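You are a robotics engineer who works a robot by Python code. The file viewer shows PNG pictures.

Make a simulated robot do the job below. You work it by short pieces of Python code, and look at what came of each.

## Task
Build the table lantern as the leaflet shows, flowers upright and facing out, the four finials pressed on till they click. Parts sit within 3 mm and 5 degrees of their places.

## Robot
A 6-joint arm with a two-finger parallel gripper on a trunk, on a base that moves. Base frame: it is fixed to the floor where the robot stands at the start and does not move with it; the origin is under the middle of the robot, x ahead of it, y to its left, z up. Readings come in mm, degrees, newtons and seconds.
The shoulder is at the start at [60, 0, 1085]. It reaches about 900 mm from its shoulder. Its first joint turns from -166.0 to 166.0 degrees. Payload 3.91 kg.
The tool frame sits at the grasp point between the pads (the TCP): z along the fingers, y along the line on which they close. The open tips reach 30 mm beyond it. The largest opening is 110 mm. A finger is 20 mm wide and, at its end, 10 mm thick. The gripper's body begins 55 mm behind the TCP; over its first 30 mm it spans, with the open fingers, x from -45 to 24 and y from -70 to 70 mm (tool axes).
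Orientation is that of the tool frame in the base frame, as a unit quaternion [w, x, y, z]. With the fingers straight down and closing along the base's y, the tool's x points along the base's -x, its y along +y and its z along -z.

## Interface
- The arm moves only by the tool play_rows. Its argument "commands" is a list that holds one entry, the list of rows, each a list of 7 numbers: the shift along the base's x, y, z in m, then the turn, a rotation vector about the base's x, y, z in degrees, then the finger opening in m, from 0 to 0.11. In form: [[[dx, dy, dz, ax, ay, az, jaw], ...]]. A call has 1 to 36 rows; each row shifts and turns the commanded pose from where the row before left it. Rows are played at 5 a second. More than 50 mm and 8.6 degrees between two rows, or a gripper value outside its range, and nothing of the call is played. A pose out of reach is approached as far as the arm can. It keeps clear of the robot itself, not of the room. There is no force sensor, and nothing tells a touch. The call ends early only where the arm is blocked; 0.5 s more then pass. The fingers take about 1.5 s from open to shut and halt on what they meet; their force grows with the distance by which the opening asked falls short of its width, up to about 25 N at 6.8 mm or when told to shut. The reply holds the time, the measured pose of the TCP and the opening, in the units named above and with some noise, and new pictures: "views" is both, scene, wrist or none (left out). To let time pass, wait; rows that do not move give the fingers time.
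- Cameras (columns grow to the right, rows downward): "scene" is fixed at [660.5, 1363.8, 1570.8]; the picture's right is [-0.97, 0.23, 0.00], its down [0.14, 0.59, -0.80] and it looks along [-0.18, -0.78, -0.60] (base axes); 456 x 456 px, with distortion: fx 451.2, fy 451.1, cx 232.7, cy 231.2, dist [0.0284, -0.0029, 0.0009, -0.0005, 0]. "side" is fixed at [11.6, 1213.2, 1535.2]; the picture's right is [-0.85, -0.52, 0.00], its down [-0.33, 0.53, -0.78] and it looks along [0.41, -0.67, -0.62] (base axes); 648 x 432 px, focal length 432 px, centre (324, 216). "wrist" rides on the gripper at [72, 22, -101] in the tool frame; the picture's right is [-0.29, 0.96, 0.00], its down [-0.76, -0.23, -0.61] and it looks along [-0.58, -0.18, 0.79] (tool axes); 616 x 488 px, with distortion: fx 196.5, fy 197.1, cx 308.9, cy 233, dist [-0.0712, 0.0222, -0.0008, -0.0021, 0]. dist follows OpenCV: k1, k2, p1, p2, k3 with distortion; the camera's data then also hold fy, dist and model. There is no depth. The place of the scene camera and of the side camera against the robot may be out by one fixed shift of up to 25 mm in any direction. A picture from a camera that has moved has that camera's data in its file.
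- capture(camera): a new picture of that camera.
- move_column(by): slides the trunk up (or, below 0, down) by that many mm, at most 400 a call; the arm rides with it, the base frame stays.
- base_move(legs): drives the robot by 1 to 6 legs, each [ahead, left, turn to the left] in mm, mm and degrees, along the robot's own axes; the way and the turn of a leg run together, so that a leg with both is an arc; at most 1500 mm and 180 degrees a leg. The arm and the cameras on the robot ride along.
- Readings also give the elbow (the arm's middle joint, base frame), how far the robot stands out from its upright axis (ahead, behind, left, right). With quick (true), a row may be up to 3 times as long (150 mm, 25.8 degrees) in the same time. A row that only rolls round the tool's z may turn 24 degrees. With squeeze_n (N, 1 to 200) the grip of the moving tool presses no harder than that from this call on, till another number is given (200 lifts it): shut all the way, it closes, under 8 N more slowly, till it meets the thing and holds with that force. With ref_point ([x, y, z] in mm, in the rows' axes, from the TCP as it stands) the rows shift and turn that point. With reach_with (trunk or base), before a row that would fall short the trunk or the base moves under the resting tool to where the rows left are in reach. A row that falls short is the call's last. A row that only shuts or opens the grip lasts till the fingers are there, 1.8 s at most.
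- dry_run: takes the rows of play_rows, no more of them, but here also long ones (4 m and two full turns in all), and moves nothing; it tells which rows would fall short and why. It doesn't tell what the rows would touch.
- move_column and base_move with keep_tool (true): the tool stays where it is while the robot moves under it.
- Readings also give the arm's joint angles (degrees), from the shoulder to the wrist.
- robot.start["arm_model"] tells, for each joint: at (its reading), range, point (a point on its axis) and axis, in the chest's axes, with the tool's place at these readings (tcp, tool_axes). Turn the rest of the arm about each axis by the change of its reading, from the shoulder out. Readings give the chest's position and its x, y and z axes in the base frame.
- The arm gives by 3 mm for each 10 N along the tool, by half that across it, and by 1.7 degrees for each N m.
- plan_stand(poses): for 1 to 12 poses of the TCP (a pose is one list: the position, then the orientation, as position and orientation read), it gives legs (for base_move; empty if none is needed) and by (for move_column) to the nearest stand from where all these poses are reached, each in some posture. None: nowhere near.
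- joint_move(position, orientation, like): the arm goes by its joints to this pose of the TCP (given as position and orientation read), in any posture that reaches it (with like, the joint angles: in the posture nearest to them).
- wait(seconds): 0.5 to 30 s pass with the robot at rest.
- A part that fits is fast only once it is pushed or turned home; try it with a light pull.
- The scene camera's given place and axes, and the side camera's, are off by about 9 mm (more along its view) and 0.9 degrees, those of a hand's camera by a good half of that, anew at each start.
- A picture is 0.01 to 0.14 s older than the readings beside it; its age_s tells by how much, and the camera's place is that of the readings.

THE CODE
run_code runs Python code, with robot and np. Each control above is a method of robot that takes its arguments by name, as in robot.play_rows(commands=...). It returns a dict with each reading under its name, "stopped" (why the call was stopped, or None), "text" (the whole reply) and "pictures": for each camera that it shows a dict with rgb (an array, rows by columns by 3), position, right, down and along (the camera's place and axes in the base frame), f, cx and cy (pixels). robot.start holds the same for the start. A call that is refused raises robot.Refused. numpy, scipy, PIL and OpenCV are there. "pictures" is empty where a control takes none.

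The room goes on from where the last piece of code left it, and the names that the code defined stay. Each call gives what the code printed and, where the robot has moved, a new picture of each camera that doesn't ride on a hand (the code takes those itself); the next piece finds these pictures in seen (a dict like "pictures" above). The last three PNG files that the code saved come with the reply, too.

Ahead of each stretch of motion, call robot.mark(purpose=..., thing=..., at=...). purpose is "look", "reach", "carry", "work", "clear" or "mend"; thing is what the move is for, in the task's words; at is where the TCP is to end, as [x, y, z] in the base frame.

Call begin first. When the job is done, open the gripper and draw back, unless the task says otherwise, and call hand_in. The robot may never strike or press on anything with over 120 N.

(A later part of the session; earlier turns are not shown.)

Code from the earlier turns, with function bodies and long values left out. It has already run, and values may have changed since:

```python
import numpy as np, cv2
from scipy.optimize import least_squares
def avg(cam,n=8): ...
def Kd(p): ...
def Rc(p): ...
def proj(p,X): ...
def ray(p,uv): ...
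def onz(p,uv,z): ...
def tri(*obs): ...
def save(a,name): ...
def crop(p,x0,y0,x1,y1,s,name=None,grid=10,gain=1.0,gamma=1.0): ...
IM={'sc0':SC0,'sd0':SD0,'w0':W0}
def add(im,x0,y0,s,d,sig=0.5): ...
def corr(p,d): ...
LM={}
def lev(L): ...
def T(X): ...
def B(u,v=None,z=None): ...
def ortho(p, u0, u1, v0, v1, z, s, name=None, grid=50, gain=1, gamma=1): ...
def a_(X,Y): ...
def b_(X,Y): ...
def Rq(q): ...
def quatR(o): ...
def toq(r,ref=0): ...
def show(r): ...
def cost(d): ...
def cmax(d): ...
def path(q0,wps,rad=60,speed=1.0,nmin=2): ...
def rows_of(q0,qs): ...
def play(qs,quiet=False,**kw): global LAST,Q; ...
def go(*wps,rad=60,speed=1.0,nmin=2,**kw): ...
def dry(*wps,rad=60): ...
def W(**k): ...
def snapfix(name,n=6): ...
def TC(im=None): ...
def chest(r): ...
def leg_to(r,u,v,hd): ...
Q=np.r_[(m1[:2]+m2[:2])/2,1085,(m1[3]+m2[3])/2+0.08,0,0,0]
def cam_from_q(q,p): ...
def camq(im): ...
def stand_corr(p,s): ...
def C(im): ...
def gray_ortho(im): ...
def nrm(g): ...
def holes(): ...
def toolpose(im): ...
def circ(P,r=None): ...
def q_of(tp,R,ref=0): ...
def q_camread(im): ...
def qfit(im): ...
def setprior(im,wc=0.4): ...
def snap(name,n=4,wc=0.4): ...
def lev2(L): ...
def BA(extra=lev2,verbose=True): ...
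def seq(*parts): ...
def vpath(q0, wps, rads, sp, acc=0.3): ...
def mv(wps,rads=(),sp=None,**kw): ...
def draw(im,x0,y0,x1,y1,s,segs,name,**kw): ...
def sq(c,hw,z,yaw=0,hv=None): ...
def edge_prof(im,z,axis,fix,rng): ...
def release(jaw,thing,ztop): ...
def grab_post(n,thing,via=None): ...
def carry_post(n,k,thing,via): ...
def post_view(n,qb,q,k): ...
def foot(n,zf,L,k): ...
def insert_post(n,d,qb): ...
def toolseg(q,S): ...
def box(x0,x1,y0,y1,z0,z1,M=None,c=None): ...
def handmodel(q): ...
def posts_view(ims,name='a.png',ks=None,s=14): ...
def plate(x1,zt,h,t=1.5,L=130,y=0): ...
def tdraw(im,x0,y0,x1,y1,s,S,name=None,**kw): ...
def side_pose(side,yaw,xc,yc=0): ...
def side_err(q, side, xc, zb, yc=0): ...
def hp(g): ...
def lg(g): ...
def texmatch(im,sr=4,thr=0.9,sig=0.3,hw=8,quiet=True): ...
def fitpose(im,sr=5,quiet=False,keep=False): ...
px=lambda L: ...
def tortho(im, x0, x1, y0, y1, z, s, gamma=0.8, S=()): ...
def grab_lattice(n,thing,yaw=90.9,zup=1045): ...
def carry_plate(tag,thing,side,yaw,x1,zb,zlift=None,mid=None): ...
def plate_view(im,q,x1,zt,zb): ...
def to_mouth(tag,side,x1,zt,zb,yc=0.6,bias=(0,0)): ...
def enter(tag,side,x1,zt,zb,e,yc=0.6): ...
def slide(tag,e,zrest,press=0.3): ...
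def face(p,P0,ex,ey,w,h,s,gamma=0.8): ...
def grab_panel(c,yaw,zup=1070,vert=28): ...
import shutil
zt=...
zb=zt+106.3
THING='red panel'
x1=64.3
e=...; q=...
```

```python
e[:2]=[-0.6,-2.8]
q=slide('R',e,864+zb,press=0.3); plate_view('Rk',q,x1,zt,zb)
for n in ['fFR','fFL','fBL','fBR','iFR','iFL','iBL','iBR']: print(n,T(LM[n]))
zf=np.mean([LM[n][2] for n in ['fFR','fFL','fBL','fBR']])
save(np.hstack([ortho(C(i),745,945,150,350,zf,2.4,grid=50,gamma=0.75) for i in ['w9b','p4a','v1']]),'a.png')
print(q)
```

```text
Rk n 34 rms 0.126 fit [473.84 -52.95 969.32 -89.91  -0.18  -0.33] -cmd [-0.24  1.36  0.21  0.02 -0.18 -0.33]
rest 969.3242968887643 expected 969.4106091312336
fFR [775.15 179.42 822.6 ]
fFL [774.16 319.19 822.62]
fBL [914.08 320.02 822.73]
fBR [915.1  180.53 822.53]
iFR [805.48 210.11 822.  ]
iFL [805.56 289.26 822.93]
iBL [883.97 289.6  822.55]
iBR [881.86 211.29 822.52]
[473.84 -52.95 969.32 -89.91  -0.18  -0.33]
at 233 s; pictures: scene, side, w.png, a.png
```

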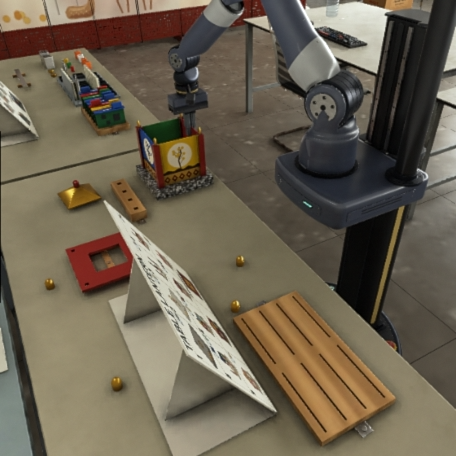

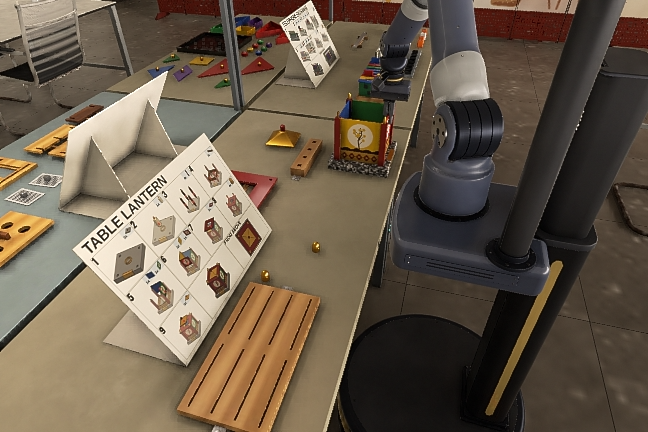

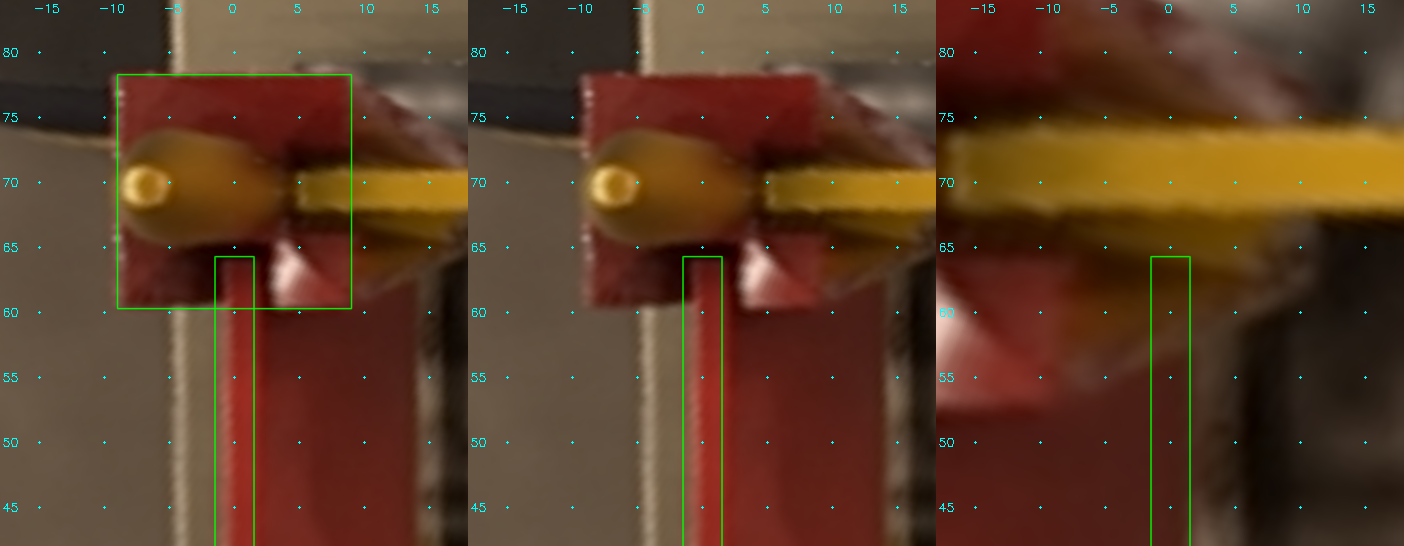

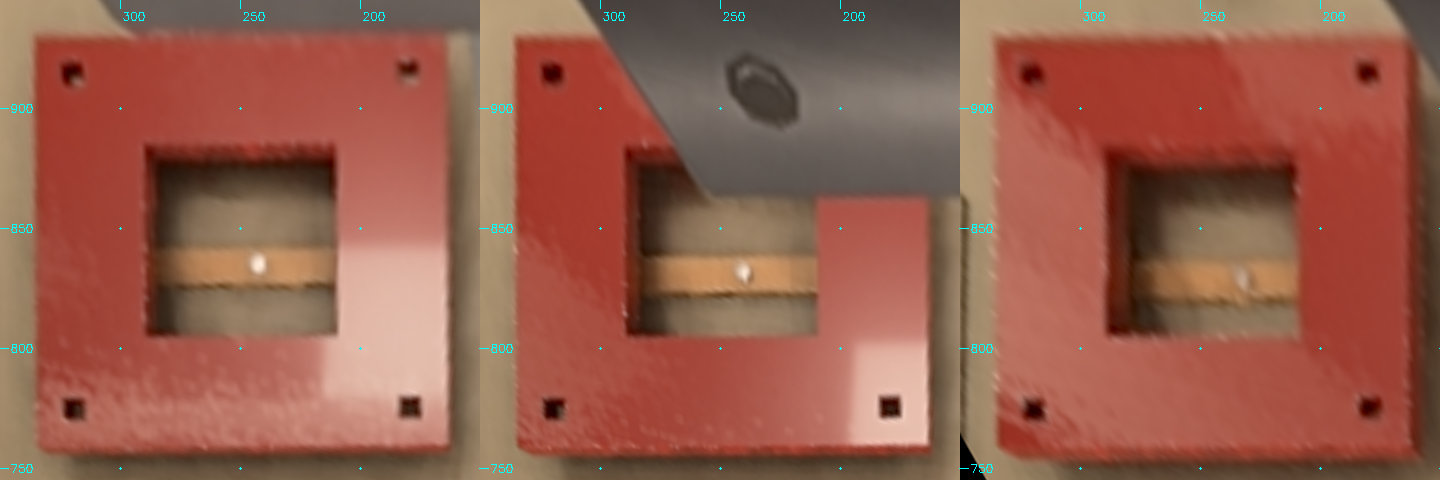

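```python
release(24,'red panel',1040)
robot.mark(purpose='reach',thing='top frame',at=B(782.5,249.4,838).tolist())
mv([W(z=1070),[700,170,1060,-89.6,0,0,62],[782.8,249.4,960,-89.6,0,0,62],[782.8,249.4,885,-89.6,0,0,62]],[(28,50),80,(50,50)],[0.7,1,1,0.4])
snap('Fh',wc=0.1); print(qfit('Fh'))
crop(IM['Fh'],130,0,616,300,2.9,'w.png',grid=20)
ortho(C('Fh'),745,945,150,350,822.6,5,'a.png',grid=10,gamma=0.75)
```

```text
n 19 cmd [782.8 249.4 885.  -89.6   0.    0.   62. ] err [ 0.46  0.08 -3.3  -0.03  0.02 -0.16] gap 61.4 J [10.5, 61.8, 0.0, 72.2, 0.0, 46.2, 78.8] trunk 5.0 stop None
[783.26 249.87 882.19 -89.69   0.05  -0.14]
at 239 s; pictures: scene, side, w.png, a.png
```

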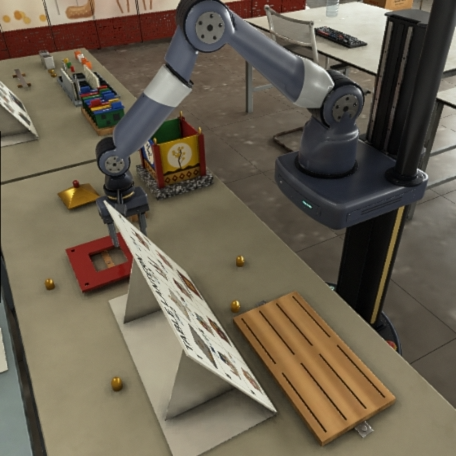

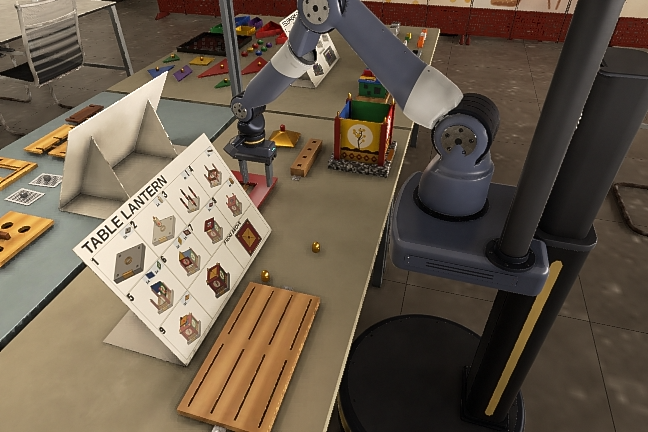

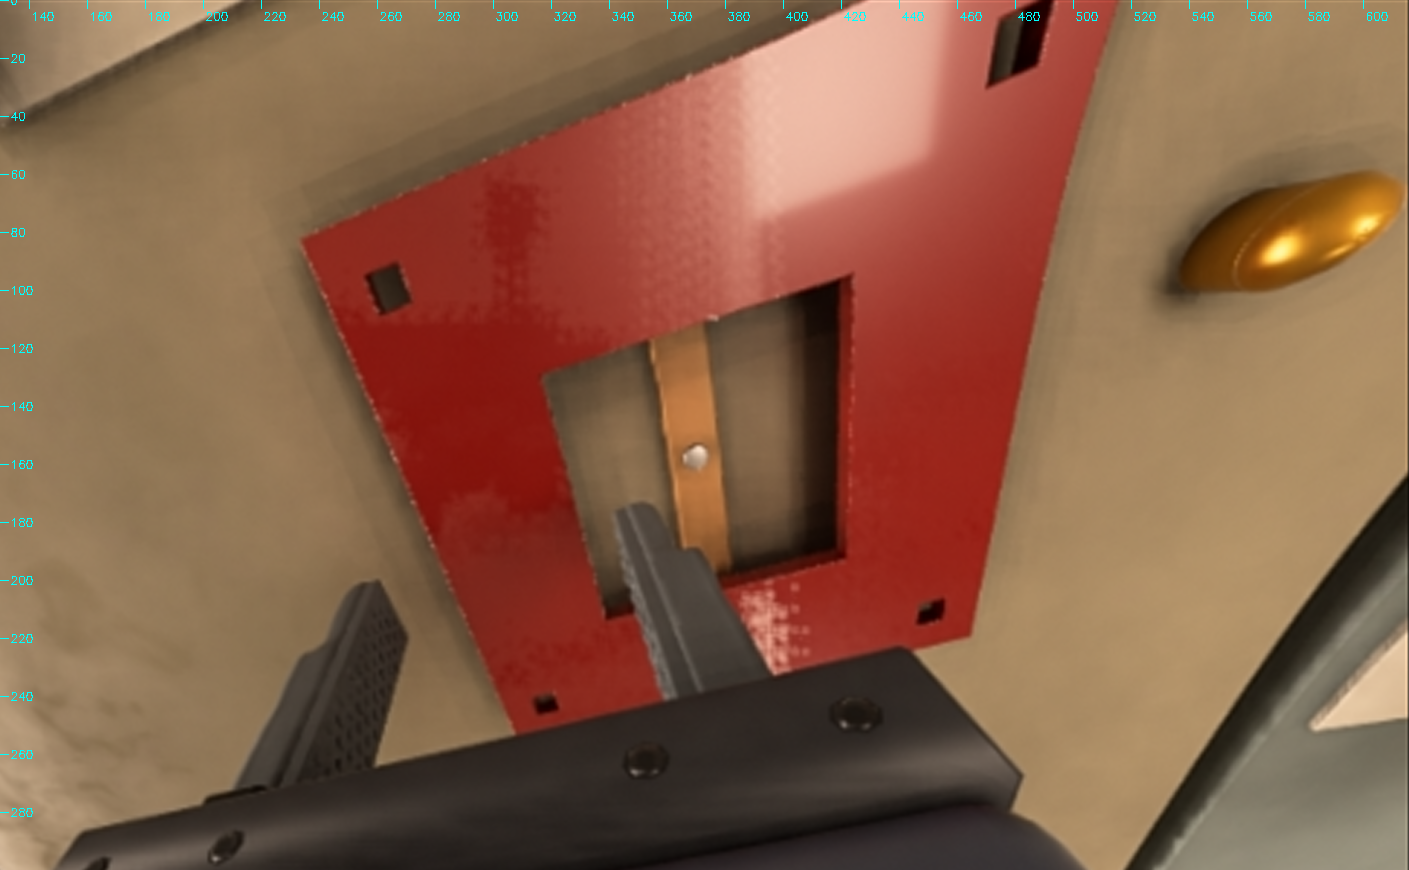

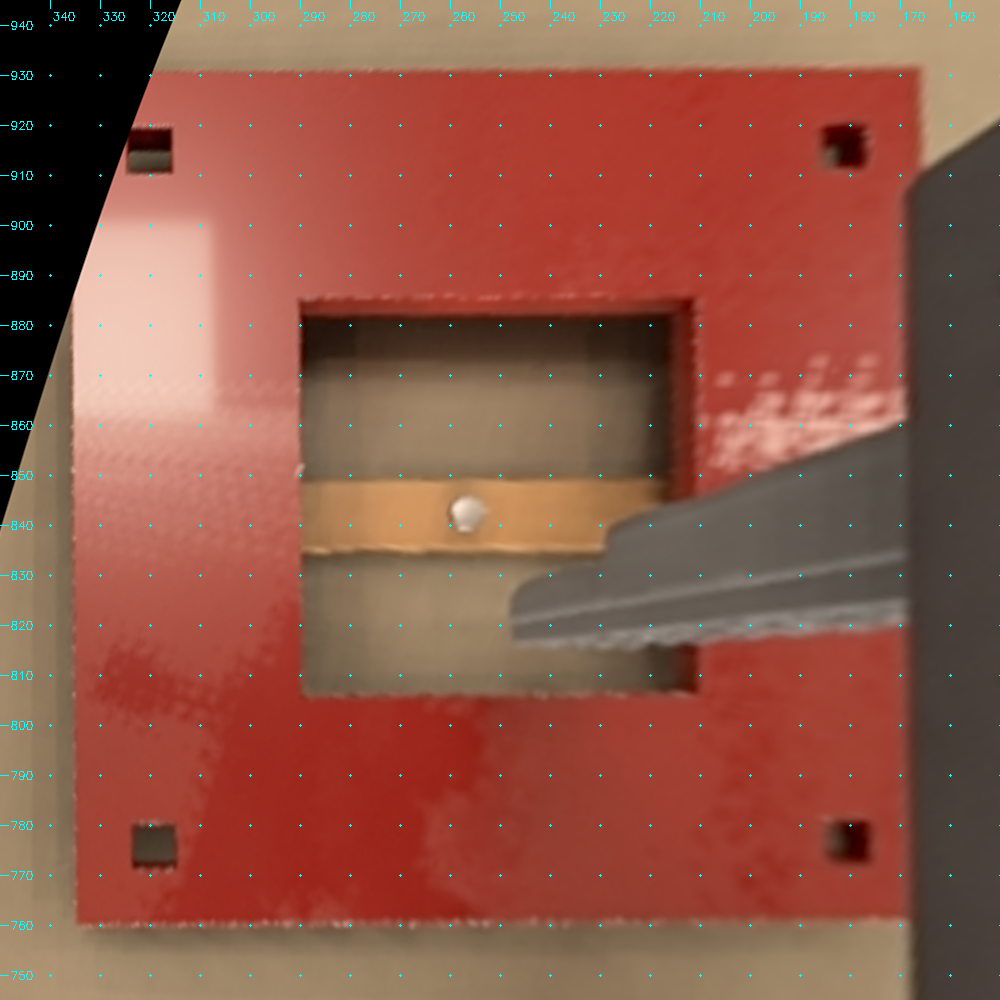

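```python
mv([W(z=841,jaw=60)],[],[0.3])
snap('Fa',wc=0); print(qfit('Fa'))
play([W(jaw=0)],squeeze_n=25)
snap('Fb',wc=0); print(qfit('Fb'))
robot.mark(purpose='carry',thing='top frame',at=B(481,-53,994).tolist())
mv([W(dz=25)],[],[0.2])
snap('Fc',wc=0); print(qfit('Fc'))
zt=qfit('Fa')[2]-822.6; print(zt)
S=[[(x+i*4.5,y+j*4.5) for i,j in [(-1,-1),(-1,1),(1,1),(1,-1),(-1,-1)]] for x in (-70,70) for y in (-7.5,132.5)]
save(np.hstack([tortho(i,-90,90,-35,155,zt,3.7,S=S) for i in ['Fb','Fc']]),'w.png')
```

```text
n 5 cmd [782.8 249.4 841.  -89.6   0.    0.   60. ] err [-0.45  2.08 -4.7  -0.12 -0.03 -0.41] gap 60.1 J [10.3, 67.4, 0.0, 70.5, 0.0, 42.4, 79.0] trunk 5.0 stop None
[782.76 251.5  836.13 -89.78   0.03  -0.4 ]
n 1 cmd [782.8 249.4 841.  -89.6   0.    0.    0. ] err [-0.27  1.62 -5.1   0.29 -0.12 -0.34] gap 45.5 J [10.3, 67.5, 0.0, 70.4, -0.3, 42.5, 78.9] trunk 5.0 stop None
[783.08 250.77 836.64 -89.38  -0.15  -0.38]
n 4 cmd [782.8 249.4 866.  -89.6   0.    0.    0. ] err [-0.18  2.32 -3.1   0.29 -0.28 -0.37] gap 45.5 J [10.3, 64.1, 0.0, 71.6, -0.3, 44.6, 79.0] trunk 5.0 stop None
[782.53 251.6  862.88 -89.38  -0.2   -0.44]
13.528066374973037
at 243 s; pictures: scene, side, w.png
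```

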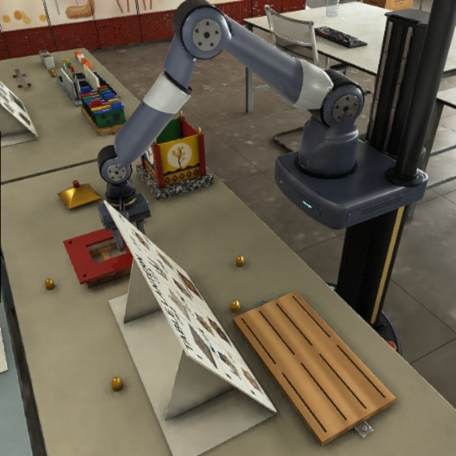

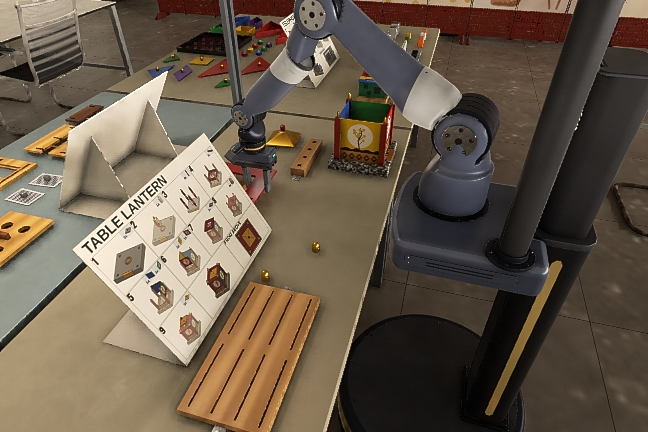

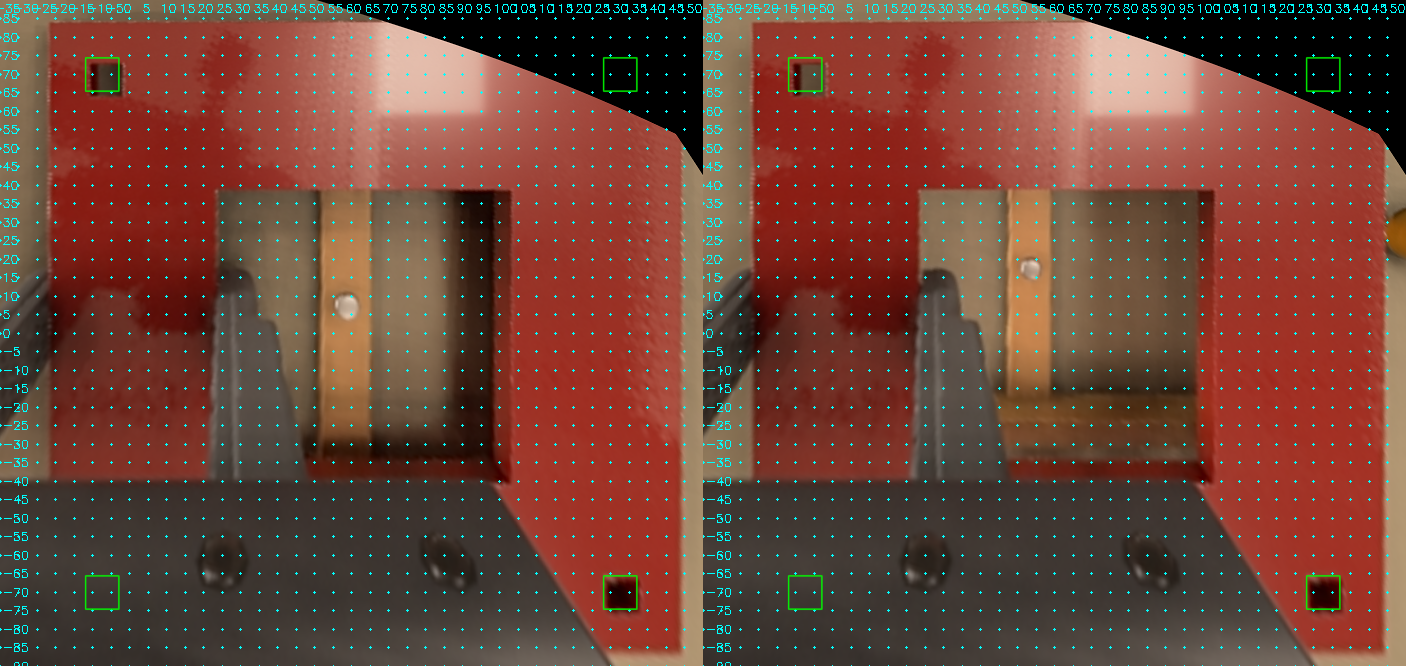

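```python
mv([[775,235,1052,-89.6,0,0,0],[480.3,-52.6,1052,-89.7,0,0,0],[480.3,-52.6,1021,-89.7,0,0,0]],[(90,90),(60,22)],[0.7,0.8,0.25])
snap('Fd'); q=fitpose('Fd'); snapfix('Fd',4)
crop(IM['Fd'],130,0,616,300,2.9,'w.png',grid=20)
S=[[(x+i*4.5,y+j*4.5) for i,j in [(-1,-1),(-1,1),(1,1),(1,-1),(-1,-1)]] for x in (-70.9,69.1) for y in (-6.9,133.1)]
save(np.hstack([tortho('Fd',55,85,-22,8,zt,15,S=S),tortho('Fd',-86,-56,118,148,zt,15,S=S),tortho('Fd',55,85,-22,8,q[2]-989,15,S=S)]),'a.png')
save(np.hstack([crop(IM['scFd'],110,60,230,190,6,None,gamma=.8),crop(IM['sdFd'],310,50,430,180,6,None,gamma=.8)]),'b.png')
```

```text
n 20 cmd [ 480.3  -52.6 1021.   -89.7    0.     0.     0. ] err [-0.83  1.36 -0.5   0.39 -0.28 -0.37] gap 45.5 J [61.2, 38.3, 0.0, 88.3, -0.5, 53.5, 28.1] trunk 5.0 stop None
Fd too few 3
at 247 s; pictures: scene, side, w.png, a.png, b.png
```

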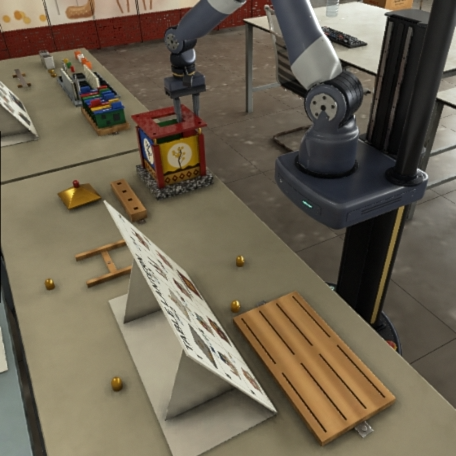

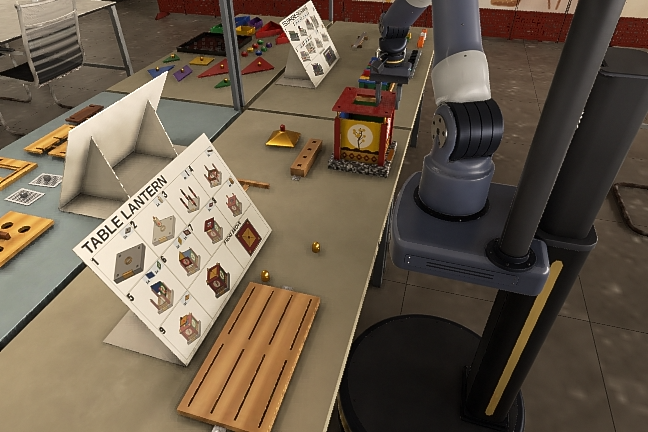

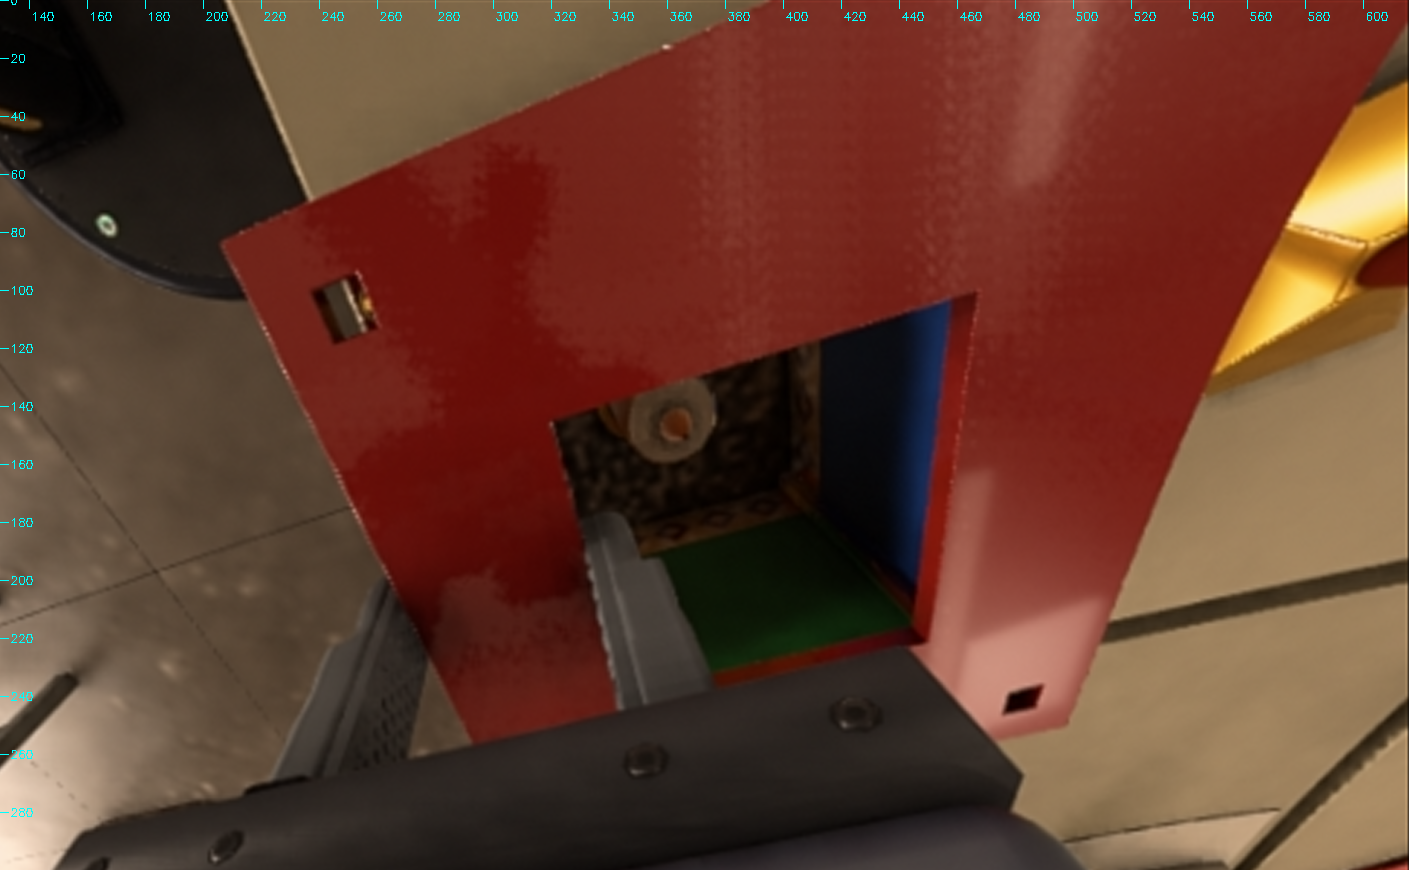

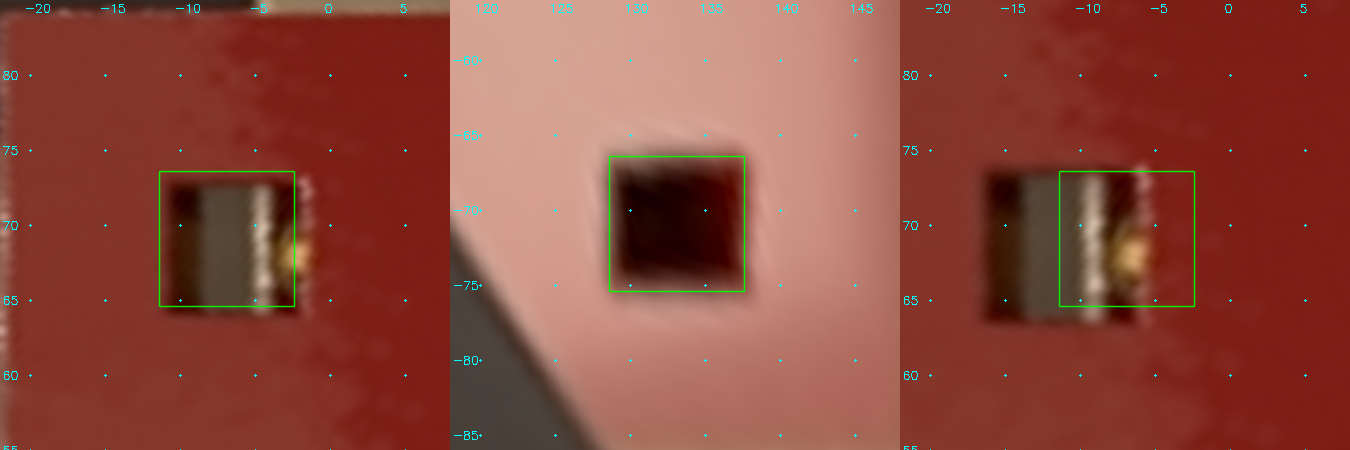

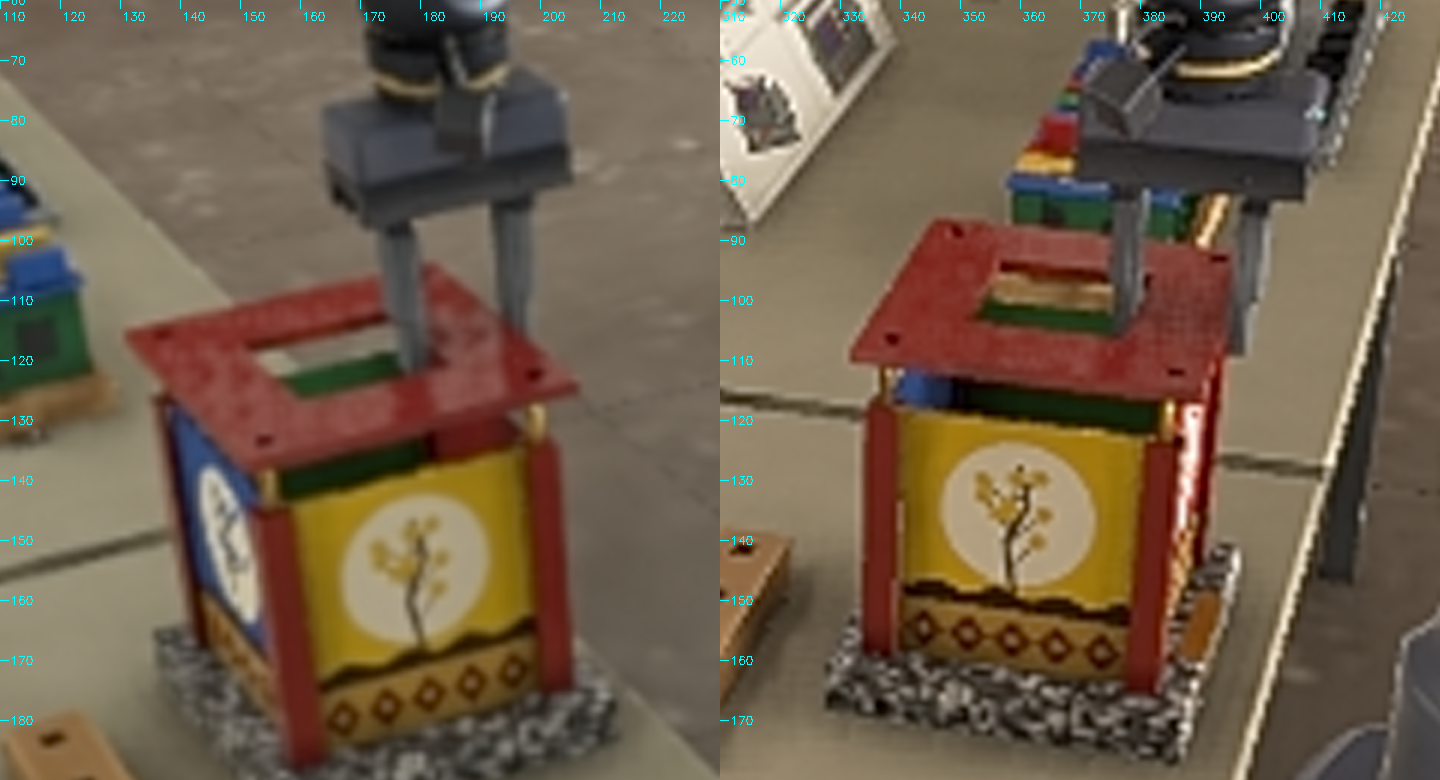

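```python
print(qfit('Fd'))
k=dict(dyaw=-0.3,du=-0.3,dv=-0.4)
mv([W(dz=-4,**k),W(z=1001,**k)],[2],[0.08,0.1])
snap('Fe',wc=0); q=qfit('Fe'); print(q-Q[:6]); snapfix('Fe',4)
save(np.hstack([tortho('Fe',55,85,-22,8,zt,15,S=S),tortho('Fe',-86,-56,118,148,zt,15,S=S)]),'a.png')
save(np.hstack([crop(IM['scFe'],110,60,230,190,6,None,gamma=.8),crop(IM['sdFe'],310,50,430,180,6,None,gamma=.8)]),'b.png')
```

```text
[ 479.73  -51.81 1020.16  -89.53   -0.14   -0.24]
n 5 cmd [ 480.  -53. 1001.  -90.    0.    0.    0.] err [ 0.36  0.8  -3.8   0.11  0.36 -0.28] gap 45.5 J [61.3, 40.9, 0.0, 88.4, -0.1, 51.1, 28.3] trunk 5.0 stop None
[ 0.61  1.32 -3.27  0.05  0.3  -0.33]
at 249 s; pictures: scene, side, a.png, b.png
```

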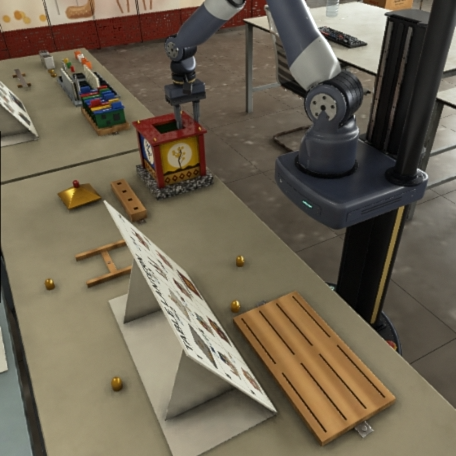

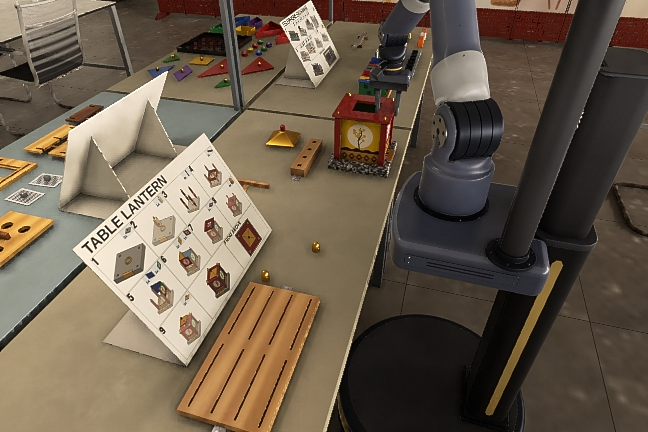

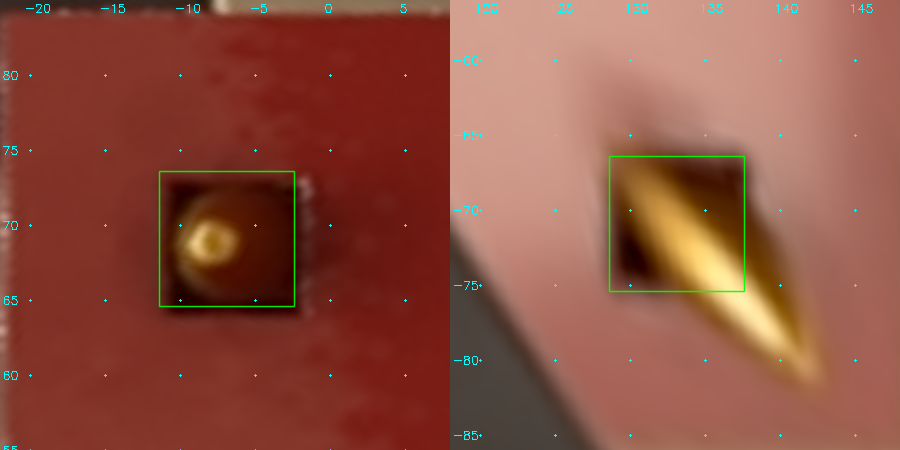

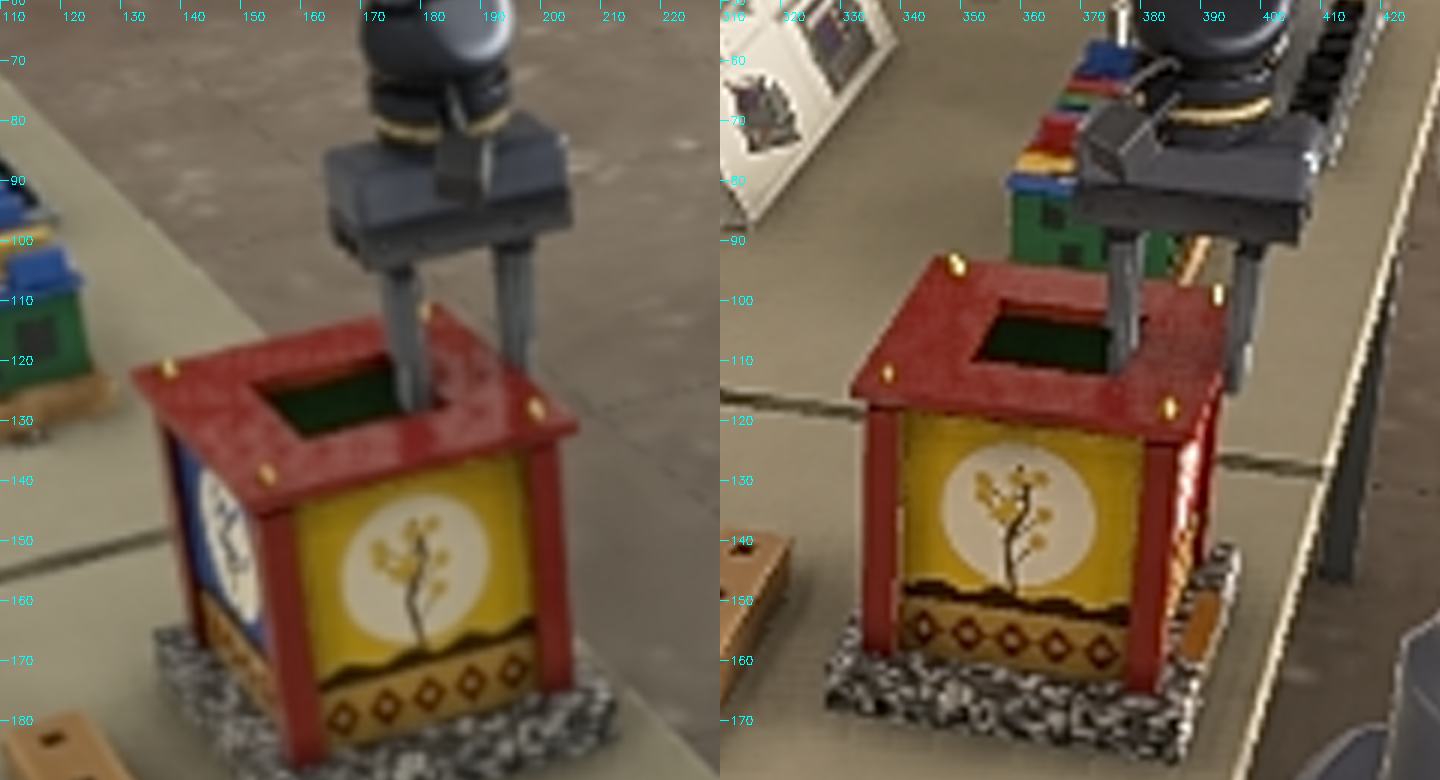

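```python
mv([W(z=991.5)],[],[0.1])
snap('Ff',wc=0); q=qfit('Ff'); print(q, q-Q[:6]); snapfix('Ff',4)
save(np.hstack([tortho('Ff',55,85,-22,8,zt,15,S=S),tortho('Ff',-96,-66,122,152,zt,15,S=S)]),'a.png')
save(np.hstack([crop(IM['scFf'],110,60,230,190,6,None,gamma=.8),crop(IM['sdFf'],310,50,430,180,6,None,gamma=.8)]),'b.png')
for n in ['finA','finB','finC','knob']: print(n,T(LM[n]))
crop(IM['Fh'],520,40,616,120,10,'w.png',gamma=0.8)
```

```text
n 3 cmd [480.  -53.  991.5 -90.    0.    0.    0. ] err [ 1.48 -0.02  0.9  -0.05 -0.05 -0.25] gap 45.5 J [61.2, 41.5, 0.0, 88.7, -0.3, 49.9, 28.5] trunk 5.0 stop None
[480.77 -52.77 992.3  -90.02   0.02  -0.26] [ 0.77  0.23  0.8  -0.02  0.02 -0.26]
finA [560.22 414.46 811.69]
finB [642.02 541.57 811.8 ]
finC [990.03 263.52 811.39]
knob [838.21 -92.08 852.38]
at 250 s; pictures: scene, side, a.png, b.png, w.png
```

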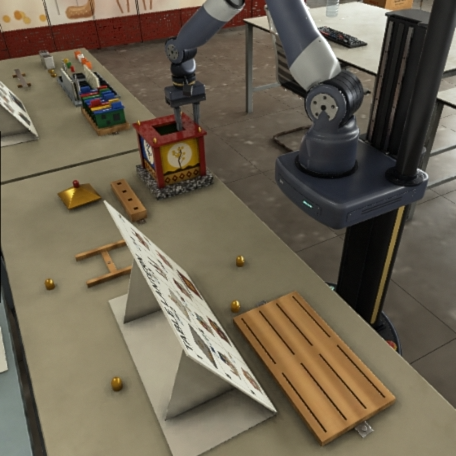

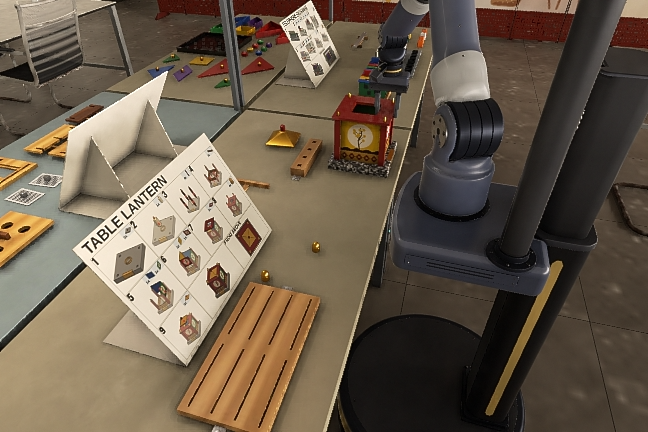

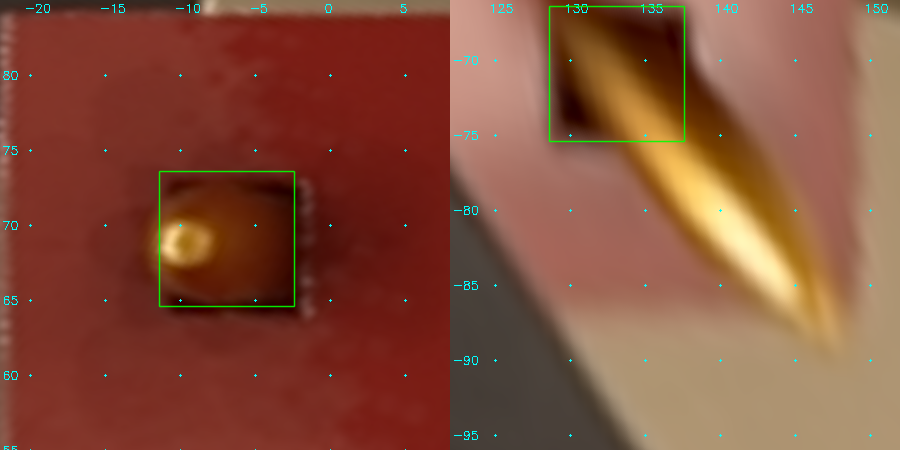

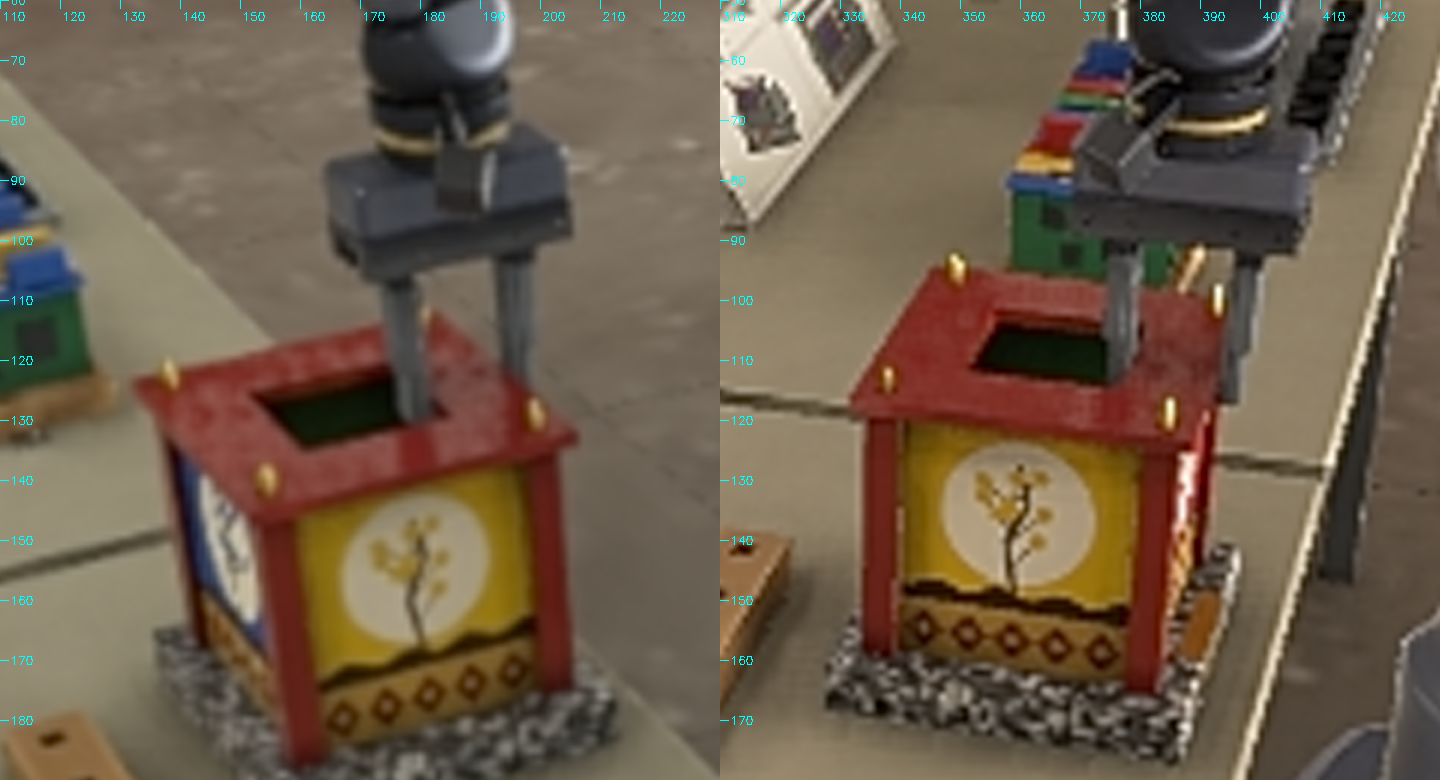

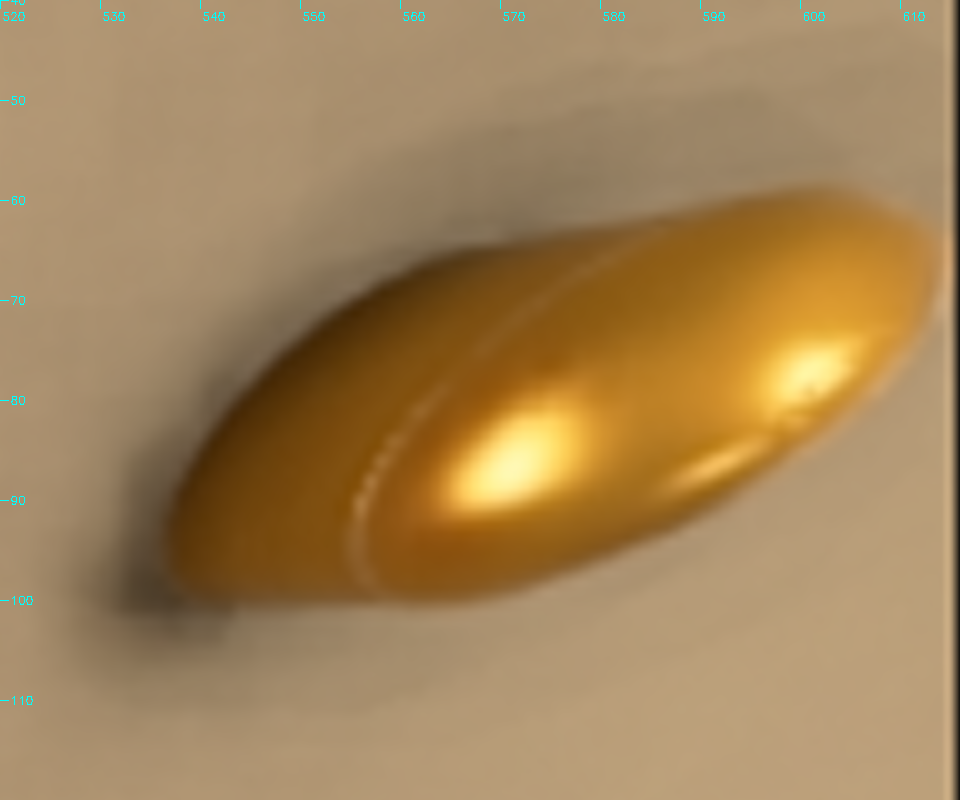

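```python
release(62,'top frame',1040)
f=T(LM['finA']); robot.mark(purpose='reach',thing='first finial',at=B(f[0],f[1],835).tolist())
mv([W(z=1065),[555,300,1045,-90,0,0,44],[f[0],f[1],960,-90,0,0,40],[f[0],f[1],880,-90,0,0,40]],[(28,50),100,(50,50)],[0.6,1,1,0.4])
snap('fAh',wc=0.1); q=qfit('fAh'); print(q)
crop(IM['fAh'],240,110,370,240,9,'w.png',gamma=0.8)
```

```text
n 19 cmd [560.2 414.5 880.  -90.    0.    0.   40. ] err [ 1.25 -2.44 -2.9  -0.05  0.11 -0.23] gap 40.1 J [-12.6, 47.0, 0.0, 118.2, 0.6, 14.9, 101.7] trunk 5.0 stop None
[560.95 413.28 877.36 -90.05   0.04  -0.22]
at 256 s; pictures: scene, side, w.png
```

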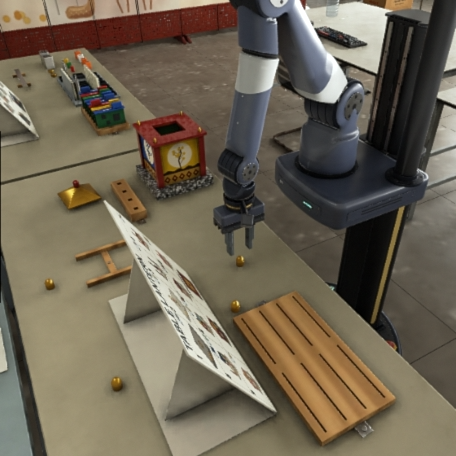

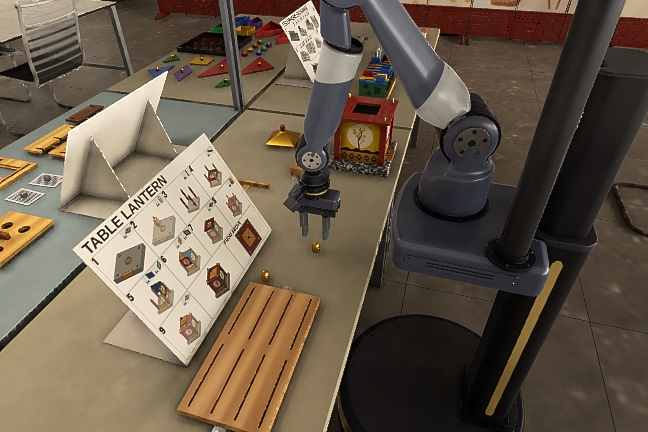

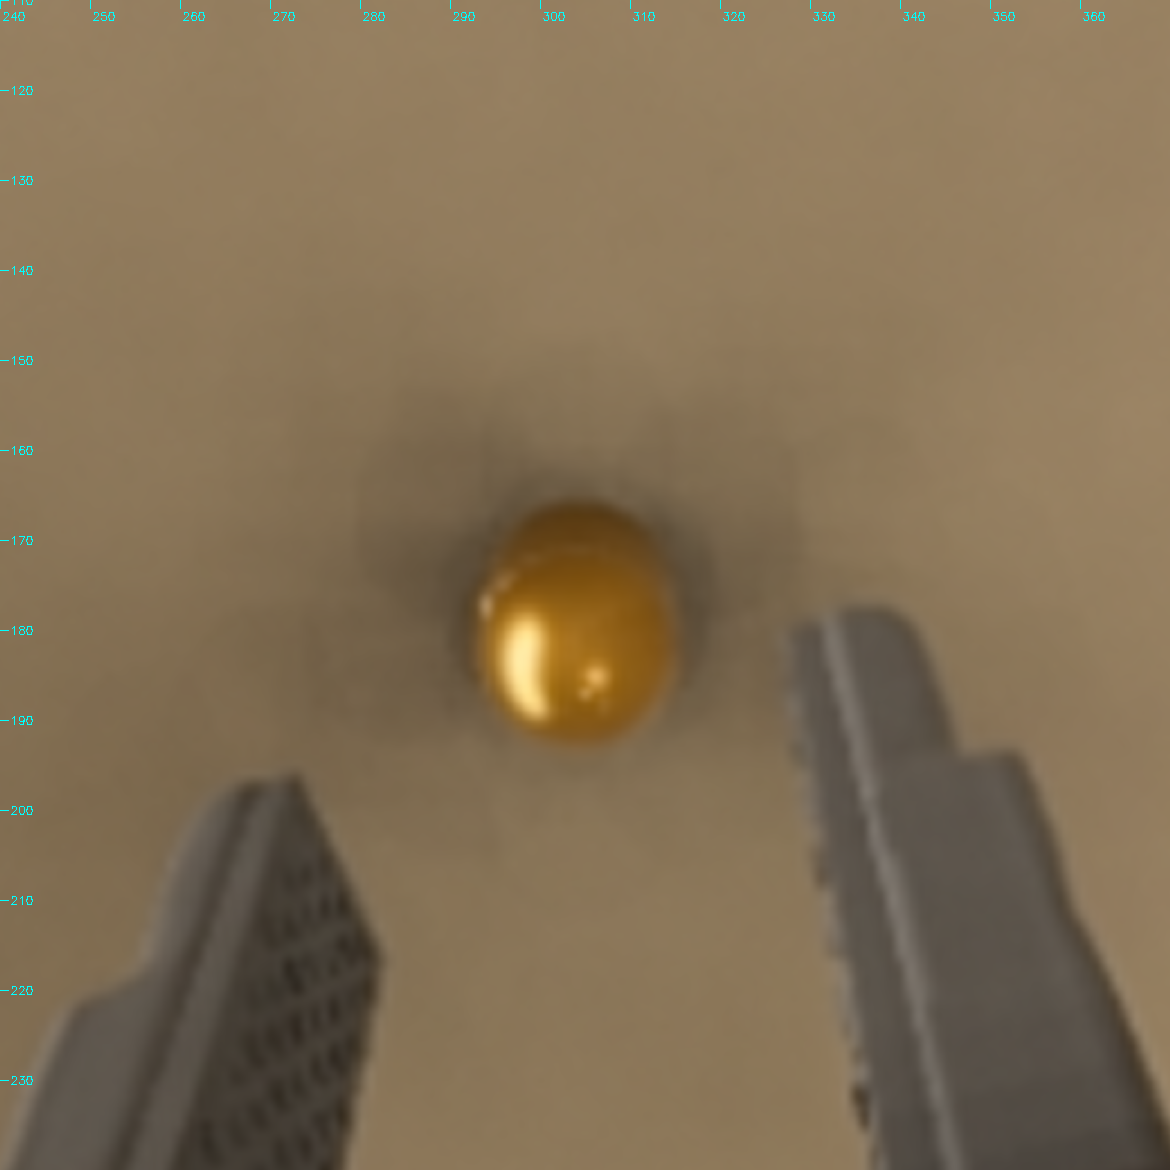

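```python
ZT=800.3
w=C('Fh'); px=lambda L:[(520+x/10,40+y/10) for x,y in L]
def circ2(P,c0,r=None):
    P=np.array(P)[:,:2]
    s=least_squares(lambda x:np.linalg.norm(P-x[:2],axis=1)-(r or x[2]),[*c0,10]); return s.x.round(2),np.abs(s.fun).max().round(2)
print('bottom',circ2(T(onz(w,px([(165,545),(200,440),(290,330),(400,268),(185,595)]),ZT)),(990,263)))
for h in (10,12,14,16): print(h,circ2(T(onz(w,px([(352,550),(380,460),(470,360),(580,280),(650,240),(375,595)]),ZT+h)),(990,263)))
for h in (24,26,28): print('tip',h,T(onz(w,px([(935,245)]),ZT+h)))
def finial(c,z0,r=10,h1=13,h=26):
    t=np.linspace(0,2*np.pi,25); S=[]
    for z,rr in [(0,r),(h1,r)]+[(h1+(h-h1)*np.sin(a),r*np.cos(a)) for a in (0.6,1.1,1.5)]:
        S.append(np.c_[c[0]+rr*np.cos(t),c[1]+rr*np.sin(t),np.full(25,z0+z)])
    return S
w=C('fAh'); px=lambda L:[(240+x/9,110+y/9) for x,y in L]
cA=circ2(T(onz(w,px([(580,498),(520,522),(645,530)]),ZT)),(560,414),10)[0]; print(cA)
a=draw('fAh',284,158,324,198,14,finial(cA,ZT),None,gamma=0.8); b=draw('Fh',530,50,616,110,9.34,finial(T(LM['finC'])+[1,0.5,0],ZT),None,gamma=0.8)
save(np.hstack([a,b[:560]]),'w.png')
```

```text
bottom (array([991.47, 264.08,   9.79]), np.float64(0.48))
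10 (array([994.78, 262.26,   9.32]), np.float64(0.21))
12 (array([992.68, 262.89,   9.22]), np.float64(0.21))
14 (array([990.58, 263.52,   9.11]), np.float64(0.2))
16 (array([988.48, 264.15,   9.01]), np.float64(0.2))
tip 24 [[994.76 268.87 824.3 ]]
tip 26 [[992.48 269.47 826.3 ]]
tip 28 [[990.2  270.07 828.3 ]]
[560.8 413.9  10. ]
at 256 s; pictures: w.png
```

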